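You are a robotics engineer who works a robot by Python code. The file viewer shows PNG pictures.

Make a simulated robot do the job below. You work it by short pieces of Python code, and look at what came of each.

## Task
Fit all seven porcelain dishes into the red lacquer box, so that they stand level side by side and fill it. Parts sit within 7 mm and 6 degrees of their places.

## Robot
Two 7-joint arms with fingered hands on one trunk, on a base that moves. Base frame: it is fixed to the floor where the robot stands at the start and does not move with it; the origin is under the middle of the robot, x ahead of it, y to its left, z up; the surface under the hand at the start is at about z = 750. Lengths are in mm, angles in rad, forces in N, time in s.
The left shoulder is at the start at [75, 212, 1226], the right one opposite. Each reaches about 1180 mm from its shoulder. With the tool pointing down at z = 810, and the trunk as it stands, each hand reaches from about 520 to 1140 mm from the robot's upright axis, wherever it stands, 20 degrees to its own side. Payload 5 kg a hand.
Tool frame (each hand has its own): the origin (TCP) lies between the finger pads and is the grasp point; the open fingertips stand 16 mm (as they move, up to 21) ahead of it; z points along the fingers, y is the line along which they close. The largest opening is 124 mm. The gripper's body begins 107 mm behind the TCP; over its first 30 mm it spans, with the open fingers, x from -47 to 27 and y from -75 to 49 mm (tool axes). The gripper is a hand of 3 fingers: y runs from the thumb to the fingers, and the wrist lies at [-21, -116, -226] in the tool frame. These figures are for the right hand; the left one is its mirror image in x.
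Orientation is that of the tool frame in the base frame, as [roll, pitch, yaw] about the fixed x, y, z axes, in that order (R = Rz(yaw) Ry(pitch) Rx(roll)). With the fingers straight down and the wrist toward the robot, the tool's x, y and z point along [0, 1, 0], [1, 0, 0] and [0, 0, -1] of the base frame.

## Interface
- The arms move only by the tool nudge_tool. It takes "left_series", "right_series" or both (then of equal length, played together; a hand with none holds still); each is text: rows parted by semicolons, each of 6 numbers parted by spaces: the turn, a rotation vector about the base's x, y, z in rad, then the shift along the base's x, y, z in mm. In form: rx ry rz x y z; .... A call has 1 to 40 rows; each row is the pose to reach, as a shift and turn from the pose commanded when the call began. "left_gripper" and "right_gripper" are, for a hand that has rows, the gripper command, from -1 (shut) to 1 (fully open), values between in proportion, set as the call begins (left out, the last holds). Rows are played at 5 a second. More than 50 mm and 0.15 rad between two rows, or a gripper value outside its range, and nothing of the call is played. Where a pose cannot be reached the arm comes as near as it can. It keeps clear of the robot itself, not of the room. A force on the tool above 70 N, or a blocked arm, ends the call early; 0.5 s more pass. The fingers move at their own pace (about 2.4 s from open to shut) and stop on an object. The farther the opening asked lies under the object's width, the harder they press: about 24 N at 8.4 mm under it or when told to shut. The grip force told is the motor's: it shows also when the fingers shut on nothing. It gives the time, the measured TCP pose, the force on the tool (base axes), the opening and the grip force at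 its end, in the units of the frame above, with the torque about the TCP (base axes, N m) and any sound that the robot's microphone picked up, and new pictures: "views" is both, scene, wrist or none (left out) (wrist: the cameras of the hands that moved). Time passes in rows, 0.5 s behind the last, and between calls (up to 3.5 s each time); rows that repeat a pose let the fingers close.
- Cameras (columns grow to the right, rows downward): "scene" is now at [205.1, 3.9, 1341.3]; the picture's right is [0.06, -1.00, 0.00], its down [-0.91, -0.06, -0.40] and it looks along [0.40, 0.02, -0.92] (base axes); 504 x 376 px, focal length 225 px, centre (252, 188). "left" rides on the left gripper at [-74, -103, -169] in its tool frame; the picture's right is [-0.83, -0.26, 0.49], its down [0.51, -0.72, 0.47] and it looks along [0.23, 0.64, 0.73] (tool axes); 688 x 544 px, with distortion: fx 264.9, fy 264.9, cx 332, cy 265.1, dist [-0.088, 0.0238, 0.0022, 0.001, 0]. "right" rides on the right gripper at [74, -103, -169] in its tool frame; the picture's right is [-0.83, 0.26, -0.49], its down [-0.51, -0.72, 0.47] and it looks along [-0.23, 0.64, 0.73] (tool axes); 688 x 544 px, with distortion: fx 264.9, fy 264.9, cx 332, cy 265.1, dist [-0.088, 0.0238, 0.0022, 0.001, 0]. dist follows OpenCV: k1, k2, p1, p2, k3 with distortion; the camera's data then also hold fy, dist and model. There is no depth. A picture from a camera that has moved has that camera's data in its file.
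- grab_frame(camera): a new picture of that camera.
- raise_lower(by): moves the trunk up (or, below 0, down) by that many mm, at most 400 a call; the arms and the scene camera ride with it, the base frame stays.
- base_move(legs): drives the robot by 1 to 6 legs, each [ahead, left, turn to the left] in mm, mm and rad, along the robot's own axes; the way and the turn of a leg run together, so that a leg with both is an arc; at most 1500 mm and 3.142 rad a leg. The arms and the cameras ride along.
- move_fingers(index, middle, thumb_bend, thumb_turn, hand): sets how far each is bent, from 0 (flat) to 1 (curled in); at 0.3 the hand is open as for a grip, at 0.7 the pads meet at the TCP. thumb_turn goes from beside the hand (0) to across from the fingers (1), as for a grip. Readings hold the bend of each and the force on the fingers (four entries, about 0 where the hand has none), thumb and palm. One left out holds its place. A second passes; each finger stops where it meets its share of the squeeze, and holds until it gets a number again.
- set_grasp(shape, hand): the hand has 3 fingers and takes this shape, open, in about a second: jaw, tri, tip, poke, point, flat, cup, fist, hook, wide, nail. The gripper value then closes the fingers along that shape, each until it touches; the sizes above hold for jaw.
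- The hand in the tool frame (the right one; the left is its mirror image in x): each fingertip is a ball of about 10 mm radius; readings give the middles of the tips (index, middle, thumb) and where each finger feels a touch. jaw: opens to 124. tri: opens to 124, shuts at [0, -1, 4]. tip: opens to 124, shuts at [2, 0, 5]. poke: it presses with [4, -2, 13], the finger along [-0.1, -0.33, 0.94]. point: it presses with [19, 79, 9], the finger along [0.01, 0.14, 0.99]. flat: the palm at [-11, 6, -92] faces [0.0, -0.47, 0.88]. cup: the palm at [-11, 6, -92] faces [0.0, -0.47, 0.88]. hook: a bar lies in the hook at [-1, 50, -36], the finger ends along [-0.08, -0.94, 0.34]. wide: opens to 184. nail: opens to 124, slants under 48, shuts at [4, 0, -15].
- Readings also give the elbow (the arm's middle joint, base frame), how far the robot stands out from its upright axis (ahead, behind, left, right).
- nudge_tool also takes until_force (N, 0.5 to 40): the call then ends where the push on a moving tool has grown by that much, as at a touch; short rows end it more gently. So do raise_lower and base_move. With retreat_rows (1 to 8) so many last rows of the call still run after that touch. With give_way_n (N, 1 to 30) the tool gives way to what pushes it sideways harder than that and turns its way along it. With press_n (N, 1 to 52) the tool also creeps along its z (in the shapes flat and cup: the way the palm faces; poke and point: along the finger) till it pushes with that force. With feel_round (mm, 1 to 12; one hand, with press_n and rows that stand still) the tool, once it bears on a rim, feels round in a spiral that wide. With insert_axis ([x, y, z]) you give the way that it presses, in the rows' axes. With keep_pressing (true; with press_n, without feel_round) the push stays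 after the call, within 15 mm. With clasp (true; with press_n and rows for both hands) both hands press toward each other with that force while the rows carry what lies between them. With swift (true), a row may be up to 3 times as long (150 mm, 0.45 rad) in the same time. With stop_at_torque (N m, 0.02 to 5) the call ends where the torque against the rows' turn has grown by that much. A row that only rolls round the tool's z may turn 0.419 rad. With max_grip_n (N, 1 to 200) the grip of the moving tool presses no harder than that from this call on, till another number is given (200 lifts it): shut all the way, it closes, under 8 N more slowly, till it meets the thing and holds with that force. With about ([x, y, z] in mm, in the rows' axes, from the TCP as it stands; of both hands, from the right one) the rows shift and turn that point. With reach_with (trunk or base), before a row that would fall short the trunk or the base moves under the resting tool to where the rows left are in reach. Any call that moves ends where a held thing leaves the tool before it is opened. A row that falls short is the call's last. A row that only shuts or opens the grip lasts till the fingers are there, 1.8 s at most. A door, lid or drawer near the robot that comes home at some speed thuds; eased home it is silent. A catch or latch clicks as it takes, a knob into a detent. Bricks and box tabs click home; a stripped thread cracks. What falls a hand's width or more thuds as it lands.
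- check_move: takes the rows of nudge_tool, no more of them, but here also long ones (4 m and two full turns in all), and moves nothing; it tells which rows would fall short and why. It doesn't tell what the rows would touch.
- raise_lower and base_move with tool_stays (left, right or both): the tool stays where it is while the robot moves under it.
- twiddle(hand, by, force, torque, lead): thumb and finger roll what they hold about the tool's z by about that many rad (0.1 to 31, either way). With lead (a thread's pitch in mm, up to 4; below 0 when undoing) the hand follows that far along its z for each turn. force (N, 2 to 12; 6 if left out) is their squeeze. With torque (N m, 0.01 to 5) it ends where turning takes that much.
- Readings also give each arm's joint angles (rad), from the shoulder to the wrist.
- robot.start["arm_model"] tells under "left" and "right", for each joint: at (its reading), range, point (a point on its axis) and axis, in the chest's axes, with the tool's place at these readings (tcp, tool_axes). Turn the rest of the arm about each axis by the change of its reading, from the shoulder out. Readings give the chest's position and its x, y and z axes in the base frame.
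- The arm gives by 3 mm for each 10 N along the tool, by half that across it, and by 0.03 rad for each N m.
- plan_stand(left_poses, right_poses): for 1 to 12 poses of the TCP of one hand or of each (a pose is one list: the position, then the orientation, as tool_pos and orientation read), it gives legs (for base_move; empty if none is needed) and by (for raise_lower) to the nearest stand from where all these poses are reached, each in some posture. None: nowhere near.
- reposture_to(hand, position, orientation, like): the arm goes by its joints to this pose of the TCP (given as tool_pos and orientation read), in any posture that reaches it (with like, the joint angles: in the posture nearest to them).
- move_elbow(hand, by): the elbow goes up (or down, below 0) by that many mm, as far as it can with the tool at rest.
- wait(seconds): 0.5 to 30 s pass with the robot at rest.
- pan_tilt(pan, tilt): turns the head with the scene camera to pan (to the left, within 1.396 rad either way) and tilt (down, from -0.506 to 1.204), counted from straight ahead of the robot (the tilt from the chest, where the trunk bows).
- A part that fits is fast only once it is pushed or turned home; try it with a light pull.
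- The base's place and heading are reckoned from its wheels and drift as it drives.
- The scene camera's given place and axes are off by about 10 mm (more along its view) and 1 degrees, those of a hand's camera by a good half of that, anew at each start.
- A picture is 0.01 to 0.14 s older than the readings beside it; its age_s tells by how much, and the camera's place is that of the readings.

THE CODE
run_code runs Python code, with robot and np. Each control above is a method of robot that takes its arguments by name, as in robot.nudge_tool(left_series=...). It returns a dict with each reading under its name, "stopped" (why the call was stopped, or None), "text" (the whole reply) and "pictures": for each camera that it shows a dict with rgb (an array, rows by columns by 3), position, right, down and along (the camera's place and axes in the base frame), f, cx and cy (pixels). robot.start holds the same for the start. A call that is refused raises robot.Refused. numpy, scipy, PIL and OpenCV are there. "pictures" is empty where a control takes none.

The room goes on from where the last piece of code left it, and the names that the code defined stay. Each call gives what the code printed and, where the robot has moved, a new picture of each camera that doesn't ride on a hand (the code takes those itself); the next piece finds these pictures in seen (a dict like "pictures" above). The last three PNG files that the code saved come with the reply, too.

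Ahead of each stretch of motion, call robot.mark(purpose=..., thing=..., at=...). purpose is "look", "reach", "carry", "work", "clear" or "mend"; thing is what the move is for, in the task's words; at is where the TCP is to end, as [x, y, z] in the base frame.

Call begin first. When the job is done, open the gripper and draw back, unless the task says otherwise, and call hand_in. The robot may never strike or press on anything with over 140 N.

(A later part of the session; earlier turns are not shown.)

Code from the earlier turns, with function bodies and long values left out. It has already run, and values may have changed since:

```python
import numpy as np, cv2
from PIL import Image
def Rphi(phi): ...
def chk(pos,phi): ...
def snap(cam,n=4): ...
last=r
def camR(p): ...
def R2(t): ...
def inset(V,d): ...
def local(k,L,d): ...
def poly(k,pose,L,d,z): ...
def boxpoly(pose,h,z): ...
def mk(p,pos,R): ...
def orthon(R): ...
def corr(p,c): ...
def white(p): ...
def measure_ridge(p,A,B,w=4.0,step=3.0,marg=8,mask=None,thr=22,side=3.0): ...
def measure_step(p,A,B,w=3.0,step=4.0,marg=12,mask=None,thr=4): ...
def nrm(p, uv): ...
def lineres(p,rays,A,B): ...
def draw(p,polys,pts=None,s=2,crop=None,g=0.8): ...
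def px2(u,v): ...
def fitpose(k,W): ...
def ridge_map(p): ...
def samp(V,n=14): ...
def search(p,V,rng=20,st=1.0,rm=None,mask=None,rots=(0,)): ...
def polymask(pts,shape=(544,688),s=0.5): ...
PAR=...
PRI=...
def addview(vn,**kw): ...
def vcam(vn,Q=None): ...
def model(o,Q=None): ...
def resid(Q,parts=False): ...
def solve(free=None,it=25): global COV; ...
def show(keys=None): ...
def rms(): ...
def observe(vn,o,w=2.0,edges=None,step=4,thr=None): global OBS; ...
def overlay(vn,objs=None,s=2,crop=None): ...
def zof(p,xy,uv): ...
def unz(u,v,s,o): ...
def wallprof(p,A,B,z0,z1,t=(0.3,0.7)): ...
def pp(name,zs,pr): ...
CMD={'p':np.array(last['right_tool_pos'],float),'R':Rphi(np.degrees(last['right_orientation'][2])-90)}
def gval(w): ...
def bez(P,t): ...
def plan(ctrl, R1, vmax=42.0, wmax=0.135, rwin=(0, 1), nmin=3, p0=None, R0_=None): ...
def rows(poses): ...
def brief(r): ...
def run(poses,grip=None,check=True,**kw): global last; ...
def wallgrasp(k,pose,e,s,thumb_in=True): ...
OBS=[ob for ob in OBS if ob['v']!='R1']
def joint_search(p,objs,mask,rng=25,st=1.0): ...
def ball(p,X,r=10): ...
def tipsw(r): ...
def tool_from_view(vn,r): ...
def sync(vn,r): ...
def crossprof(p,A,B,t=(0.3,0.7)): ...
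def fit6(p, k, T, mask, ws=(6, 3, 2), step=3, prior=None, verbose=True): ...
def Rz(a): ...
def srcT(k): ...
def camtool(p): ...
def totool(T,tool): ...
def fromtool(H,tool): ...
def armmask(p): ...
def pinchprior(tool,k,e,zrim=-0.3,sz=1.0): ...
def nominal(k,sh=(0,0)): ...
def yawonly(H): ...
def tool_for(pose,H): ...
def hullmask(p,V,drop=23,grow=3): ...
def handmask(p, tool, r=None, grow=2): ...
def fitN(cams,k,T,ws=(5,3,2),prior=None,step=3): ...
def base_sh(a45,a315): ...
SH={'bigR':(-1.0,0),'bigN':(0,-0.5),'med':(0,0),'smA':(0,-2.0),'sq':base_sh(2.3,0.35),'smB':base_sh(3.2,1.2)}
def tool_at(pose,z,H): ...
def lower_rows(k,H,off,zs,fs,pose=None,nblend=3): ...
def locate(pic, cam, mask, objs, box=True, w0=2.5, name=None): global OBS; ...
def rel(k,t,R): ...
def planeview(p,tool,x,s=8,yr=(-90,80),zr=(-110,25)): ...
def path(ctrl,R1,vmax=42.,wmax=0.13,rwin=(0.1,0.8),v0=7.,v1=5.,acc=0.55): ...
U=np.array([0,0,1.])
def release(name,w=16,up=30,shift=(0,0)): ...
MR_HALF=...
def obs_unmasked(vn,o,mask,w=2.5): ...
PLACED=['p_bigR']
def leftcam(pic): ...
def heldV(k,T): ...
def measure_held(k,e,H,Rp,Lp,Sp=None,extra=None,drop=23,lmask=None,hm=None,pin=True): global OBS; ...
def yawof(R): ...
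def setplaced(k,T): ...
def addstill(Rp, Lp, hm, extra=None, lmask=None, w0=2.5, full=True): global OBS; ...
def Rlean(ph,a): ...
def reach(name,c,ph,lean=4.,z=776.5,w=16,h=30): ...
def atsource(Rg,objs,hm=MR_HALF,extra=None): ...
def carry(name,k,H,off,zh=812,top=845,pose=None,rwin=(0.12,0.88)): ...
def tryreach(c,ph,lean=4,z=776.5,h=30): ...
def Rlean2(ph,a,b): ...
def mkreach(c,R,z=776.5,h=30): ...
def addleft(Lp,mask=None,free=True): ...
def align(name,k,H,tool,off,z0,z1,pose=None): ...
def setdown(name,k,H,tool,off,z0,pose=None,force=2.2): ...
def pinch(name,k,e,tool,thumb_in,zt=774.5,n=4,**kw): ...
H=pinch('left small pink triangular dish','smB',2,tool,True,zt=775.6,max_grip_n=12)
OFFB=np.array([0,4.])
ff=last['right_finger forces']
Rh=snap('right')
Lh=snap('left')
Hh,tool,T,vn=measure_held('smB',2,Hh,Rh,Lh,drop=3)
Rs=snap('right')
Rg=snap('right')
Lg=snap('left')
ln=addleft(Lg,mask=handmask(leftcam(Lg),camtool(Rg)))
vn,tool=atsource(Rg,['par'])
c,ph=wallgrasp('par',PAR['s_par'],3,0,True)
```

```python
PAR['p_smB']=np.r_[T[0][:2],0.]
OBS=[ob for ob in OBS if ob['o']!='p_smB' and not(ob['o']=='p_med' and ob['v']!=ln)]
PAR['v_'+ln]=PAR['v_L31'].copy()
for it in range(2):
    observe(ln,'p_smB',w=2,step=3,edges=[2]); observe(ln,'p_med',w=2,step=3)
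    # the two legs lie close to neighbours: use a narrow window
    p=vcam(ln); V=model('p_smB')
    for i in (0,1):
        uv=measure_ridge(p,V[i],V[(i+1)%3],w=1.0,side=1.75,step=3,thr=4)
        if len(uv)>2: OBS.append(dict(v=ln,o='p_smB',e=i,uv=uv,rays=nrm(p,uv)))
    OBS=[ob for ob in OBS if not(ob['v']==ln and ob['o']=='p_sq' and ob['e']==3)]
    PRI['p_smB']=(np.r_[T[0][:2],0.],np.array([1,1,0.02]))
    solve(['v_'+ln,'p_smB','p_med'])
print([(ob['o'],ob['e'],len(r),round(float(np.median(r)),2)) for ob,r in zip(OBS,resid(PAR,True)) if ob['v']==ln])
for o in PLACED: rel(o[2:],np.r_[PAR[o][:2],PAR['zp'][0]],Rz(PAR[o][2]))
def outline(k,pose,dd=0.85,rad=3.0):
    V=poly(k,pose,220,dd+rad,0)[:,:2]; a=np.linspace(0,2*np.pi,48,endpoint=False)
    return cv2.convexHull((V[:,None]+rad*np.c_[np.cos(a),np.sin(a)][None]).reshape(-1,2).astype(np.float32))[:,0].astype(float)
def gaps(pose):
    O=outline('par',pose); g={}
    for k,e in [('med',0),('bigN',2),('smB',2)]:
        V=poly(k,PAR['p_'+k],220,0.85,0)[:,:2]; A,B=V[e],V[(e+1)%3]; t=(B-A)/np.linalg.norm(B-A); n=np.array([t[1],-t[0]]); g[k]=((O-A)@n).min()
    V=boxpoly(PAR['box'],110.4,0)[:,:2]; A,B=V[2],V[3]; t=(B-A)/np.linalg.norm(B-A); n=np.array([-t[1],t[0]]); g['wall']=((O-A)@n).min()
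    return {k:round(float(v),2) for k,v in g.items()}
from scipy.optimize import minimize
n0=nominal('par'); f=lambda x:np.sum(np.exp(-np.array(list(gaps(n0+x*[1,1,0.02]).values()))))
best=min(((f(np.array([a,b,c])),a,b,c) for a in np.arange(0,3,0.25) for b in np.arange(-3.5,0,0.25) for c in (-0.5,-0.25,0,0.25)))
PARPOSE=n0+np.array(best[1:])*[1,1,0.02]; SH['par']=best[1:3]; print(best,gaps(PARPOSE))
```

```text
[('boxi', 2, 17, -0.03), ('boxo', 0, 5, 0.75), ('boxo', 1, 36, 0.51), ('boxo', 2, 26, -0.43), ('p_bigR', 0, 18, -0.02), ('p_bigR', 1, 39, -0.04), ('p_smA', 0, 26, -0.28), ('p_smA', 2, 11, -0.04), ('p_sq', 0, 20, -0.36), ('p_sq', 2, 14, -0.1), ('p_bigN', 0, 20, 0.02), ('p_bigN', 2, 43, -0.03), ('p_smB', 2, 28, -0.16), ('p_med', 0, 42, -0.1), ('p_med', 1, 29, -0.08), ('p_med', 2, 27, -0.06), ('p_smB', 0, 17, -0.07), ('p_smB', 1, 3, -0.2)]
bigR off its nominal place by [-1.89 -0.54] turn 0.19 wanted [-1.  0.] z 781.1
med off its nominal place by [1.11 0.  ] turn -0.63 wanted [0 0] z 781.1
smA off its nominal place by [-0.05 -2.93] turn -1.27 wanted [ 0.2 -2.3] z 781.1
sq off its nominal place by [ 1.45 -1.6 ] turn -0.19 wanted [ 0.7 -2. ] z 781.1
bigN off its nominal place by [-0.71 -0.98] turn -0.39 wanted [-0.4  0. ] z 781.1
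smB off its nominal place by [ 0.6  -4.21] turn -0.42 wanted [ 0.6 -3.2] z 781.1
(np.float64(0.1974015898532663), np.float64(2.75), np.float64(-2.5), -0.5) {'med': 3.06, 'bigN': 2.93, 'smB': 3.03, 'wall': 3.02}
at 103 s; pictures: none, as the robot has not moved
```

```python
PARPOSE=n0+np.array([1.7,-1.8,np.radians(-0.35)]); SH['par']=(1.7,-1.8); print(gaps(PARPOSE))
H=pinch('blue parallelogram dish','par',3,tool,True,zt=775.3,max_grip_n=16); print(H[0].round(1))
ff=last['right_finger forces']
if ff[4]>6 and ff[0]>2 and ff[1]>1:
    pos,Rt=tool_at(PARPOSE,811,H); p0=CMD['p']; top=850
    robot.mark(purpose='carry',thing='blue parallelogram dish',at=[float(pos[0]),float(pos[1]),792.])
    ps=path([p0+U*45,np.r_[p0[:2]+[-10,-5],top],np.r_[400,-60,top+5],np.r_[pos[:2]+[0,-40],top],pos],Rt,vmax=38,wmax=0.12,rwin=(0.1,0.88),v0=2,v1=4)
    Vs=[heldV('par',fromtool(H,q)) for q in ps]
    cl=[(round(v[:,2].min()-22),round(np.linalg.norm(samp(v)[:,:2]-[619,105],axis=1).min()-66)) for v in Vs]; print(cl)
    if all(b>12 for a,b in cl):
        r=run(ps)
        Rh=snap('right'); Lh=snap('left'); Sh=snap('scene')
        Image.fromarray(draw(Rh,[],None,2,None,0.7)).save('c.png')
        Hh,tool,T,vn=measure_held('par',3,H,Rh,Lh,pin=False)
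```

```text
{'med': 3.05, 'bigN': 2.62, 'smB': 3.88, 'wall': 2.6}
t 104.7 stop None pos [663.3, -66.3, 774.3] cmd [663.4 -66.6 775.3] rot err [0.15 0.1  0.08] F [0.3, 0.0, 0.4] M [-0.01, 0.0, 0.0]
  w 0.0 gf 15.4 ff [9.4, 6.6, 0.0, 0.1, 17.5, 0.0] tips [[8.8, 8.2, 5.0], [-15.4, 9.0, 4.8], [-0.1, -8.1, 4.0]] elbow [183.4, -187.1, 1019.0] q [1.478, 0.536, -0.723, 0.82, 1.473, -1.241, -1.122]
   ['left_mean force: [-0.1, -0.12, 0.34]', 'right_mean force: [-0.2, -0.18, 1.27]', 'right_touch: [[9.0, 2.0, 5.2], [-15.9, 2.2, 4.7], [1.8, -2.3, 4.8]]', "right joints allow a turn about the tool's z of: [3.142, -0.349]"]
[ -3.5 -25.4  -0.3]
[(760, 73), (775, 74), (792, 76), (805, 80), (813, 82), (818, 77), (821, 66), (823, 60), (823, 61), (823, 59), (821, 52), (819, 55), (816, 68), (812, 87), (808, 105), (803, 121), (798, 133), (793, 141), (789, 145)]
t 108.9 stop None pos [392.6, 309.3, 812.5] cmd [393.5 309.2 811.6] rot err [ 0.03 -0.07 -0.09] F [0.1, 0.4, -1.2] M [0.0, 0.02, 0.02]
  w 0.0 gf 16.1 ff [10.5, 6.4, 0.0, 0.0, 16.9, 0.0] tips [[8.8, 8.2, 5.0], [-15.4, 9.0, 4.8], [0.2, -7.4, 4.0]] elbow [144.5, -152.5, 934.2] q [1.278, 0.459, -0.935, 1.745, 1.286, -1.285, -0.599]
   ['right_touch: [[9.2, 3.0, 5.1], [-15.5, 1.8, 5.3], [-0.7, -0.8, 3.5]]', "right joints allow a turn about the tool's z of: [2.094, -2.269]"]
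R38 v [-0.56 -0.95 -0.09] [ 0.06 -0.04 -0.05] [('boxo', 1, 19, -0.04), ('boxo', 2, 4, 1.01), ('boxo', 3, 20, 0.98), ('p_bigR', 1, 5, -0.04), ('p_bigR', 2, 6, -0.23), ('p_med', 0, 15, 0.02), ('p_med', 1, 29, 0.02), ('p_med', 2, 15, 0.07), ('p_sq', 0, 6, -0.06), ('p_sq', 2, 20, -0.32), ('p_sq', 3, 6, -0.22), ('p_bigN', 0, 46, -0.03), ('p_bigN', 1, 9, -0.38), ('p_bigN', 2, 32, 0.03), ('p_smB', 0, 5, -0.56), ('p_smB', 1, 7, -0.01), ('p_smB', 2, 7, -0.54)]
fit par [395.5 285.4 810.5] rpy [ 1.1   0.05 -2.15] sd [0.18 0.13 0.25] [0.65 0.2  0.18]
    [(0, 0, 19, -0.02), (0, 1, 30, 0.07), (0, 2, 9, 0.01), (0, 3, 15, 0.02), (1, 0, 12, 0.15), (1, 3, 9, 0.22)]
par off its nominal place by [ 0.42 -0.14] turn -2.08 wanted [ 1.7 -1.8] z 810.5
in tool [ -2.8 -24.1   0.3] tool [393.  309.5 811.7]
at 109 s; pictures: scene, c.png, a.png, b.png
```

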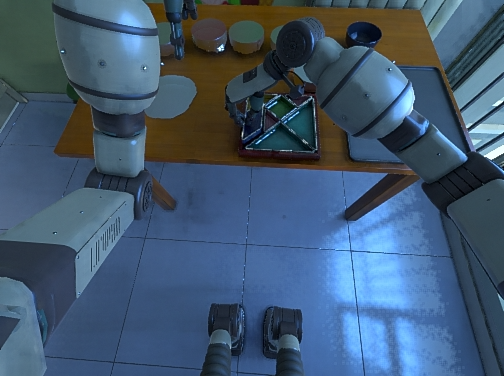

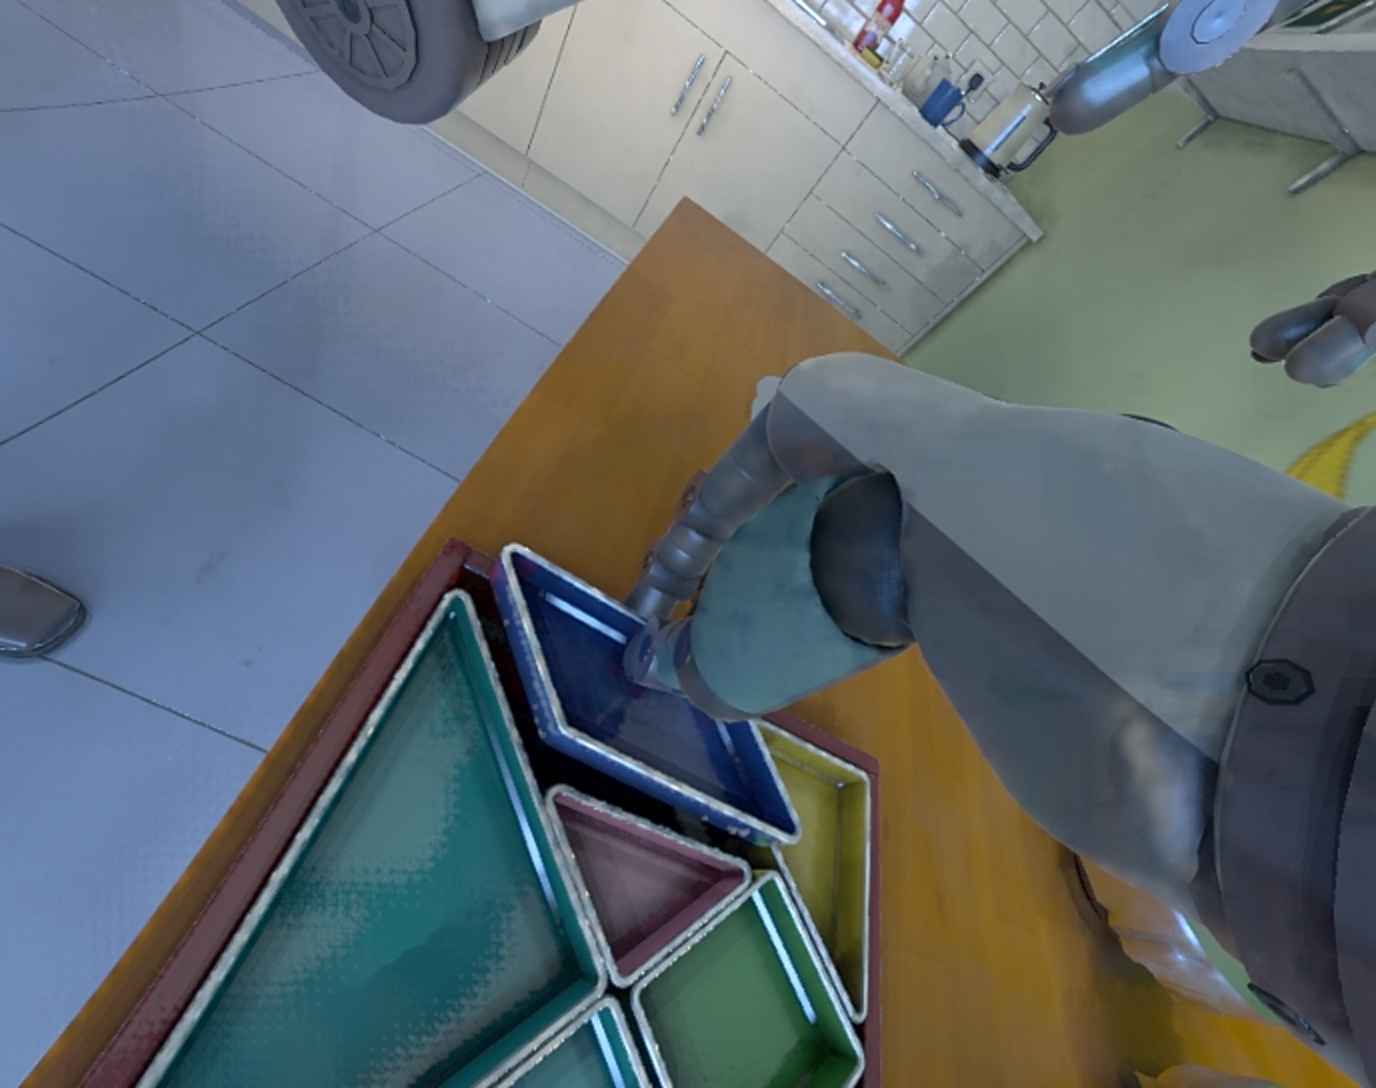

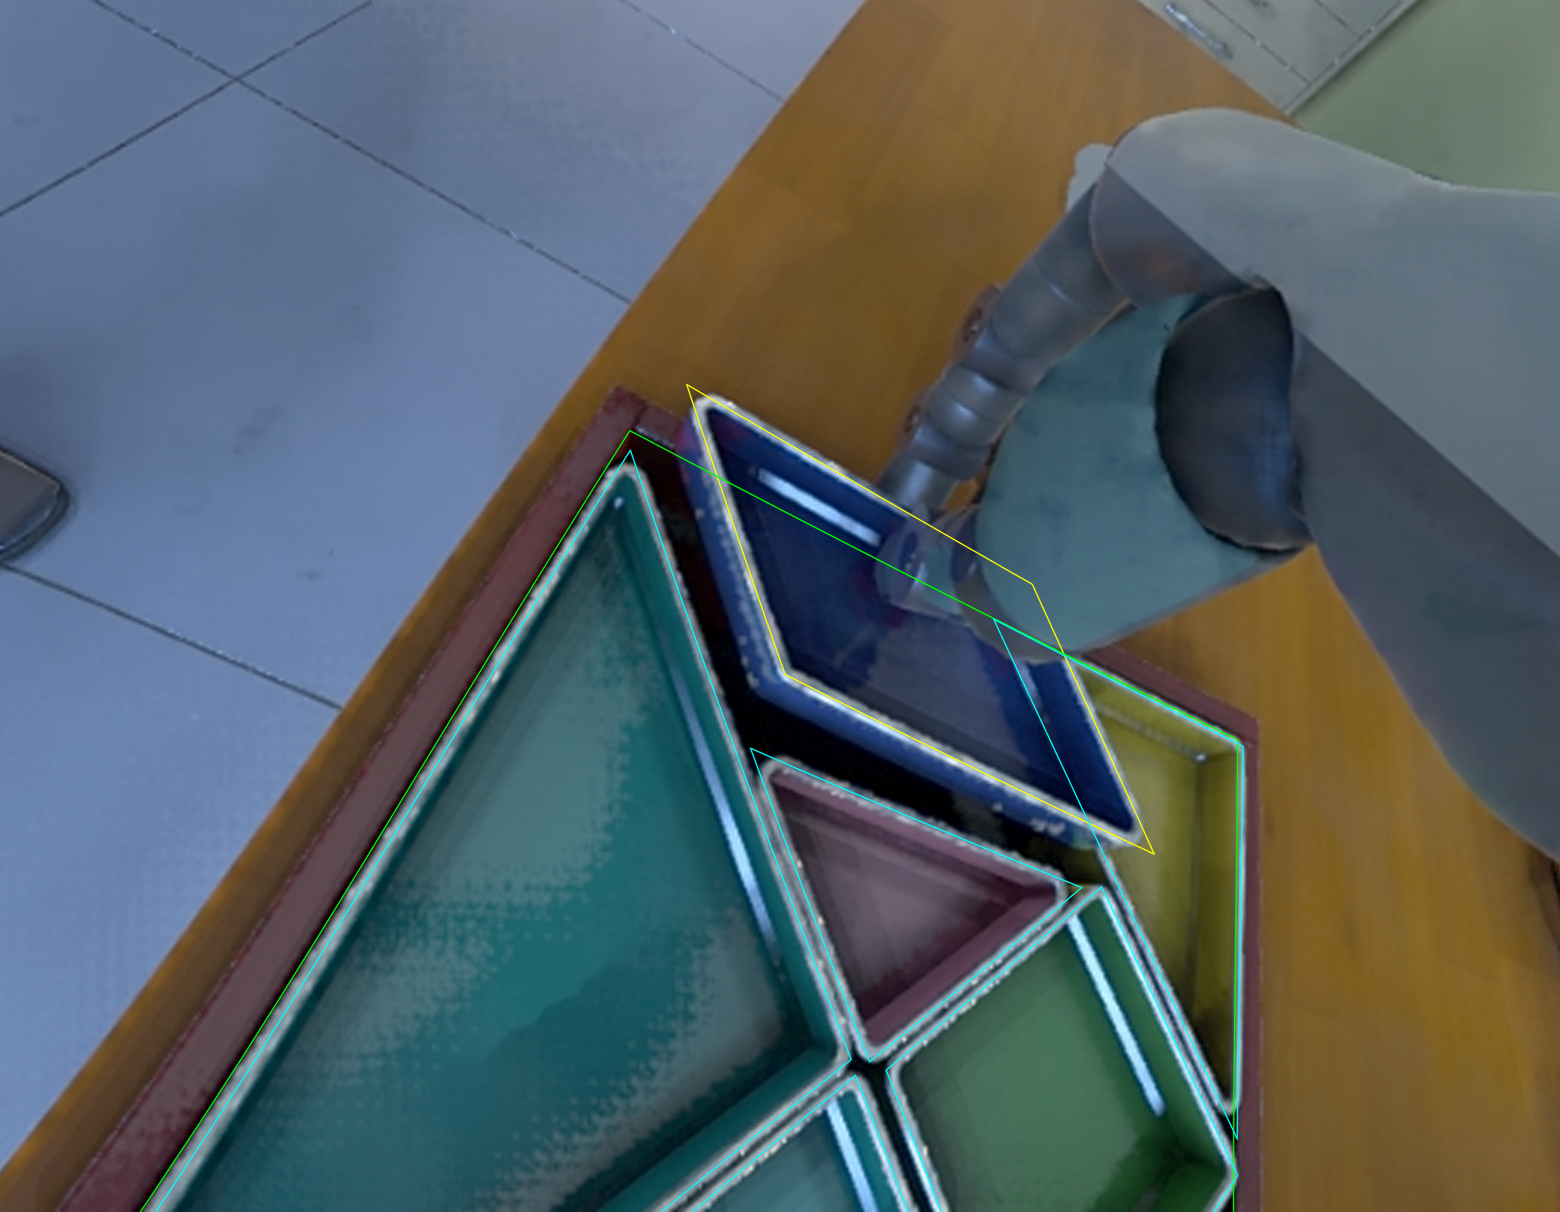

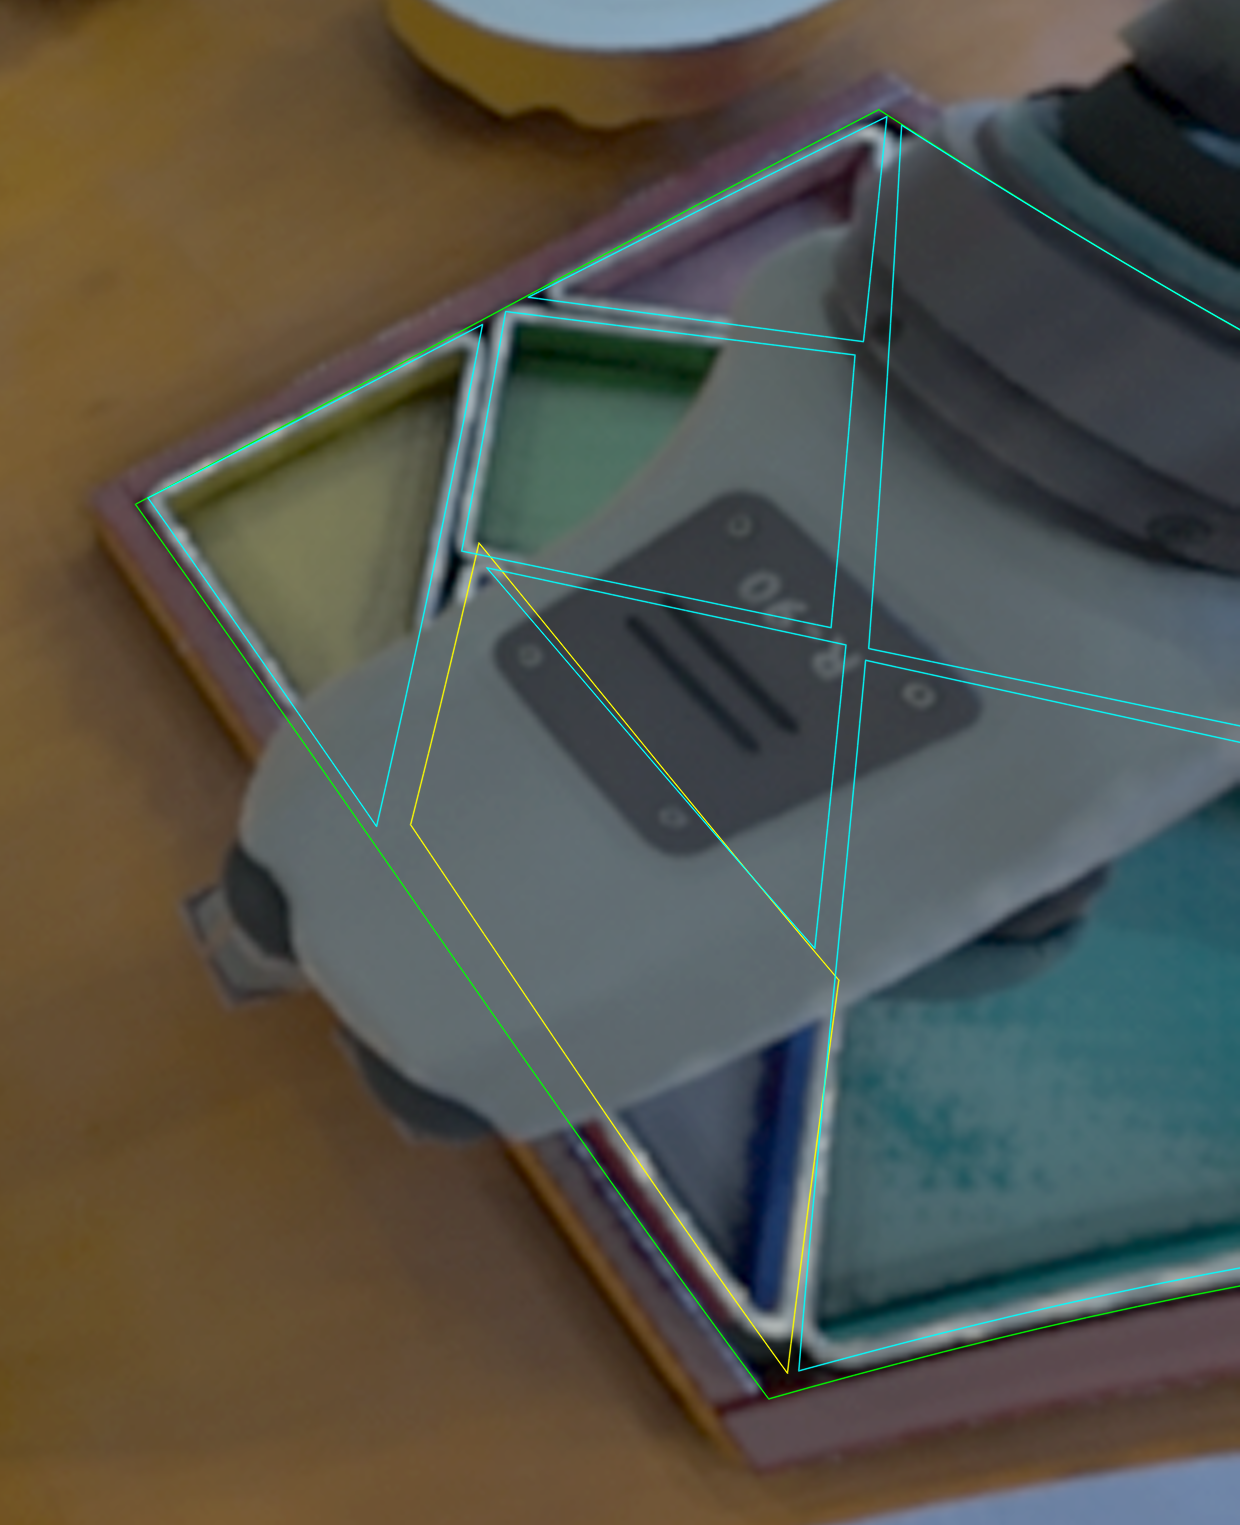

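```python
Rh=snap('right'); Lh=snap('left'); Sh=snap('scene')
Hh,tool,T,vn=measure_held('par',3,Hh,Rh,Lh,pin=False)
Image.fromarray(Lh['rgb']).resize((1376,1088),Image.LANCZOS).save('c.png')
print(gaps(PARPOSE))
```

```text
R39 v [-0.57 -0.95 -0.09] [ 0.06 -0.04 -0.05] [('boxo', 1, 19, -0.07), ('boxo', 2, 4, 1.01), ('boxo', 3, 20, 0.95), ('p_bigR', 1, 5, -0.03), ('p_bigR', 2, 6, -0.23), ('p_med', 0, 15, 0.03), ('p_med', 1, 29, 0.02), ('p_med', 2, 15, 0.07), ('p_sq', 0, 6, -0.06), ('p_sq', 2, 20, -0.32), ('p_sq', 3, 6, -0.22), ('p_bigN', 0, 46, -0.03), ('p_bigN', 1, 9, -0.38), ('p_bigN', 2, 31, 0.03), ('p_smB', 0, 5, -0.57), ('p_smB', 1, 7, -0.01), ('p_smB', 2, 7, -0.54)]
fit par [395.5 285.4 810.5] rpy [ 1.1   0.04 -2.15] sd [0.18 0.13 0.25] [0.65 0.2  0.18]
    [(0, 0, 19, -0.02), (0, 1, 30, 0.06), (0, 2, 9, 0.02), (0, 3, 15, 0.02), (1, 0, 12, 0.14), (1, 3, 9, 0.22)]
par off its nominal place by [ 0.41 -0.14] turn -2.09 wanted [ 1.7 -1.8] z 810.5
in tool [ -2.8 -24.1   0.3] tool [393.  309.5 811.7]
{'med': 3.05, 'bigN': 2.62, 'smB': 3.88, 'wall': 2.6}
at 109 s; pictures: a.png, b.png, c.png
```

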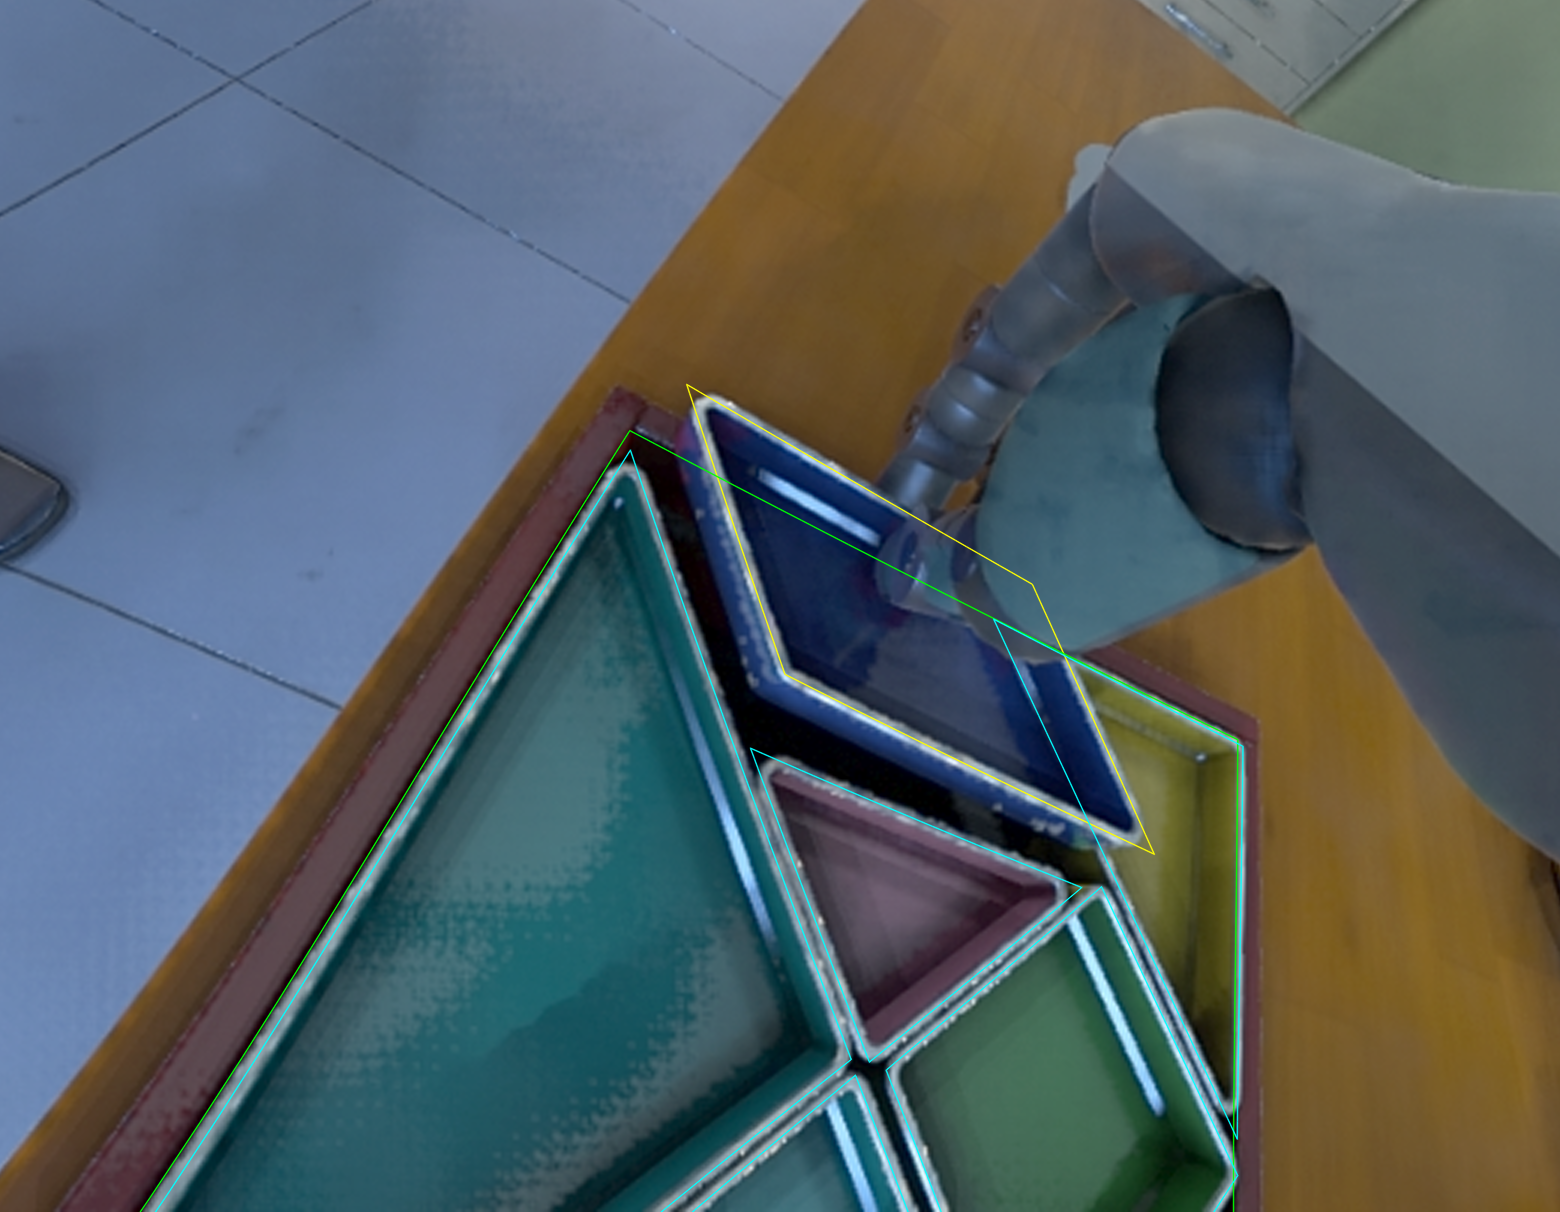

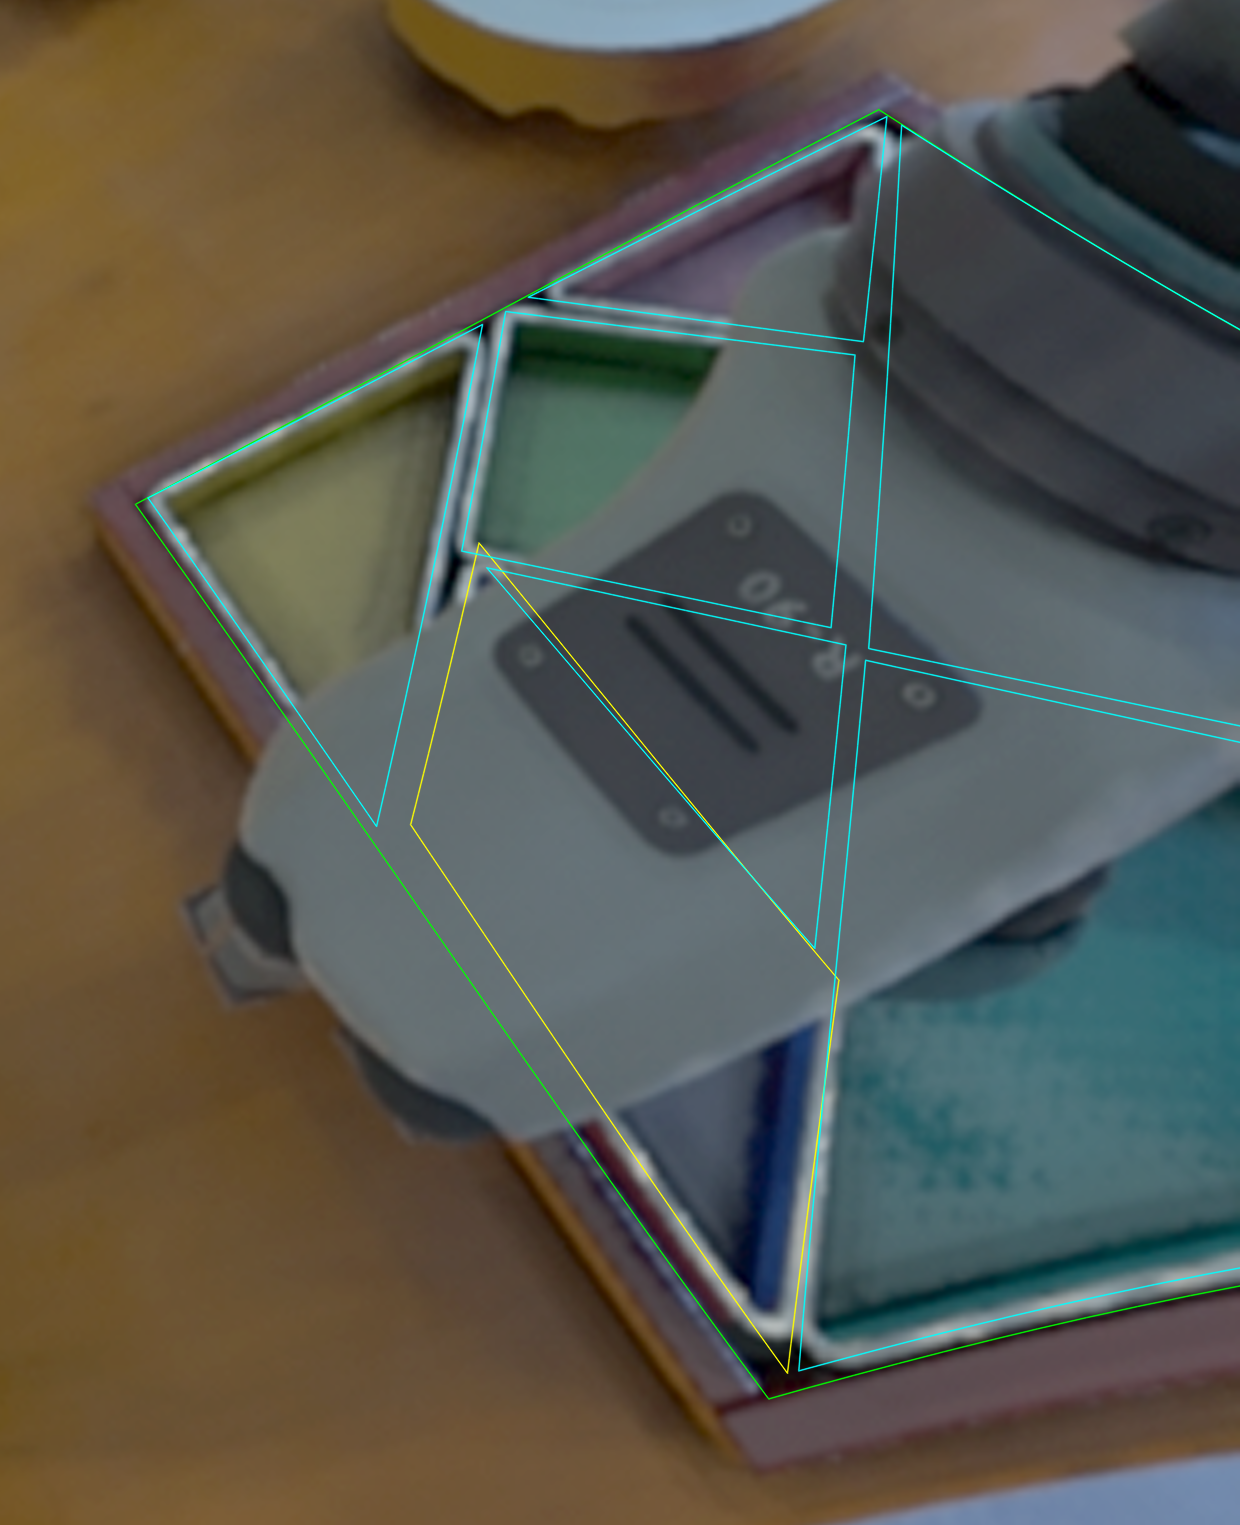

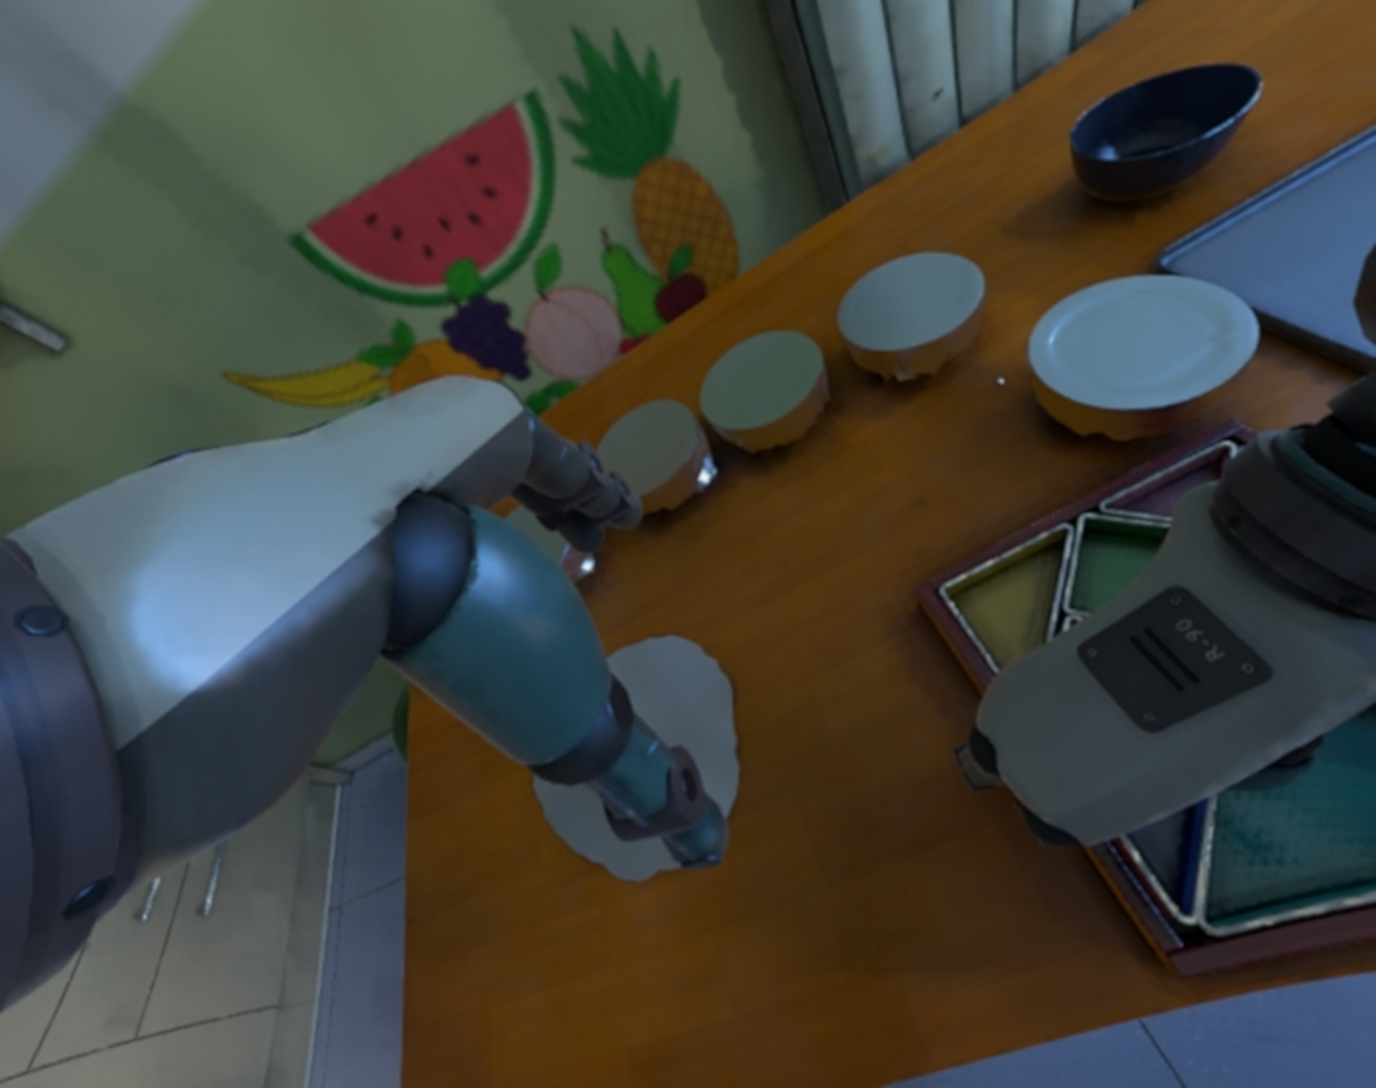

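```python
r=align('blue parallelogram dish','par',Hh,tool,(0,0),T[0][2],805.5,pose=PARPOSE)
Rh=snap('right'); Lh=snap('left')
Hh,tool,T,vn=measure_held('par',3,Hh,Rh,Lh,pin=False)
yaw=np.arctan2(T[1][1,0],T[1][0,0]); print(gaps(np.r_[T[0][:2],yaw]), PARPOSE, T[0], np.degrees(yaw))
```

```text
t 109.9 stop None pos [394.4, 308.1, 807.4] cmd [393.6 307.8 806.2] rot err [ 0.03 -0.02  0.02] F [0.4, 0.1, -0.5] M [0.04, 0.02, -0.01]
  w 0.0 gf 16.4 ff [10.5, 6.4, 0.0, 0.1, 16.8, 0.1] tips [[8.8, 8.2, 5.0], [-15.4, 9.0, 4.8], [0.2, -7.4, 4.0]] elbow [147.0, -149.4, 934.3] q [1.288, 0.452, -0.946, 1.726, 1.297, -1.302, -0.634]
   ['right_touch: [[8.6, 3.5, 4.9], [-16.0, 1.7, 5.6], [-0.9, -1.1, 3.8]]', "right joints allow a turn about the tool's z of: [2.094, -2.269]"]
R40 v [-0.25 -1.04 -1.05] [ 0.03 -0.05 -0.06] [('boxo', 1, 19, -0.0), ('boxo', 2, 5, 0.93), ('boxo', 3, 18, 0.73), ('p_bigR', 1, 5, 0.14), ('p_bigR', 2, 10, -0.07), ('p_med', 0, 15, 0.04), ('p_med', 1, 29, 0.07), ('p_med', 2, 15, 0.02), ('p_sq', 0, 6, -0.14), ('p_sq', 2, 20, -0.39), ('p_sq', 3, 11, -0.3), ('p_bigN', 0, 48, -0.2), ('p_bigN', 1, 11, -0.41), ('p_bigN', 2, 33, -0.17), ('p_smB', 0, 5, -0.4), ('p_smB', 1, 8, -0.07), ('p_smB', 2, 11, -0.4)]
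fit par [398.1 283.7 806.7] rpy [ 0.01 -0.21 -0.41] sd [0.18 0.14 0.27] [0.67 0.19 0.18]
    [(0, 0, 19, -0.02), (0, 1, 30, 0.06), (0, 2, 9, 0.01), (0, 3, 15, -0.02), (1, 0, 13, 0.1), (1, 3, 9, 0.18)]
par off its nominal place by [ 3.   -1.84] turn -0.34 wanted [ 1.7 -1.8] z 806.7
in tool [ -2.8 -24.2   0.3] tool [394.9 307.8 807.4]
{'med': 2.14, 'bigN': 3.5, 'smB': 3.85, 'wall': 2.65} [ 3.96804821e+02  2.83767350e+02 -7.31298091e-03] [398.10327894 283.72419838 806.69750511] -0.41031355915548917
at 110 s; pictures: scene, a.png, b.png
```

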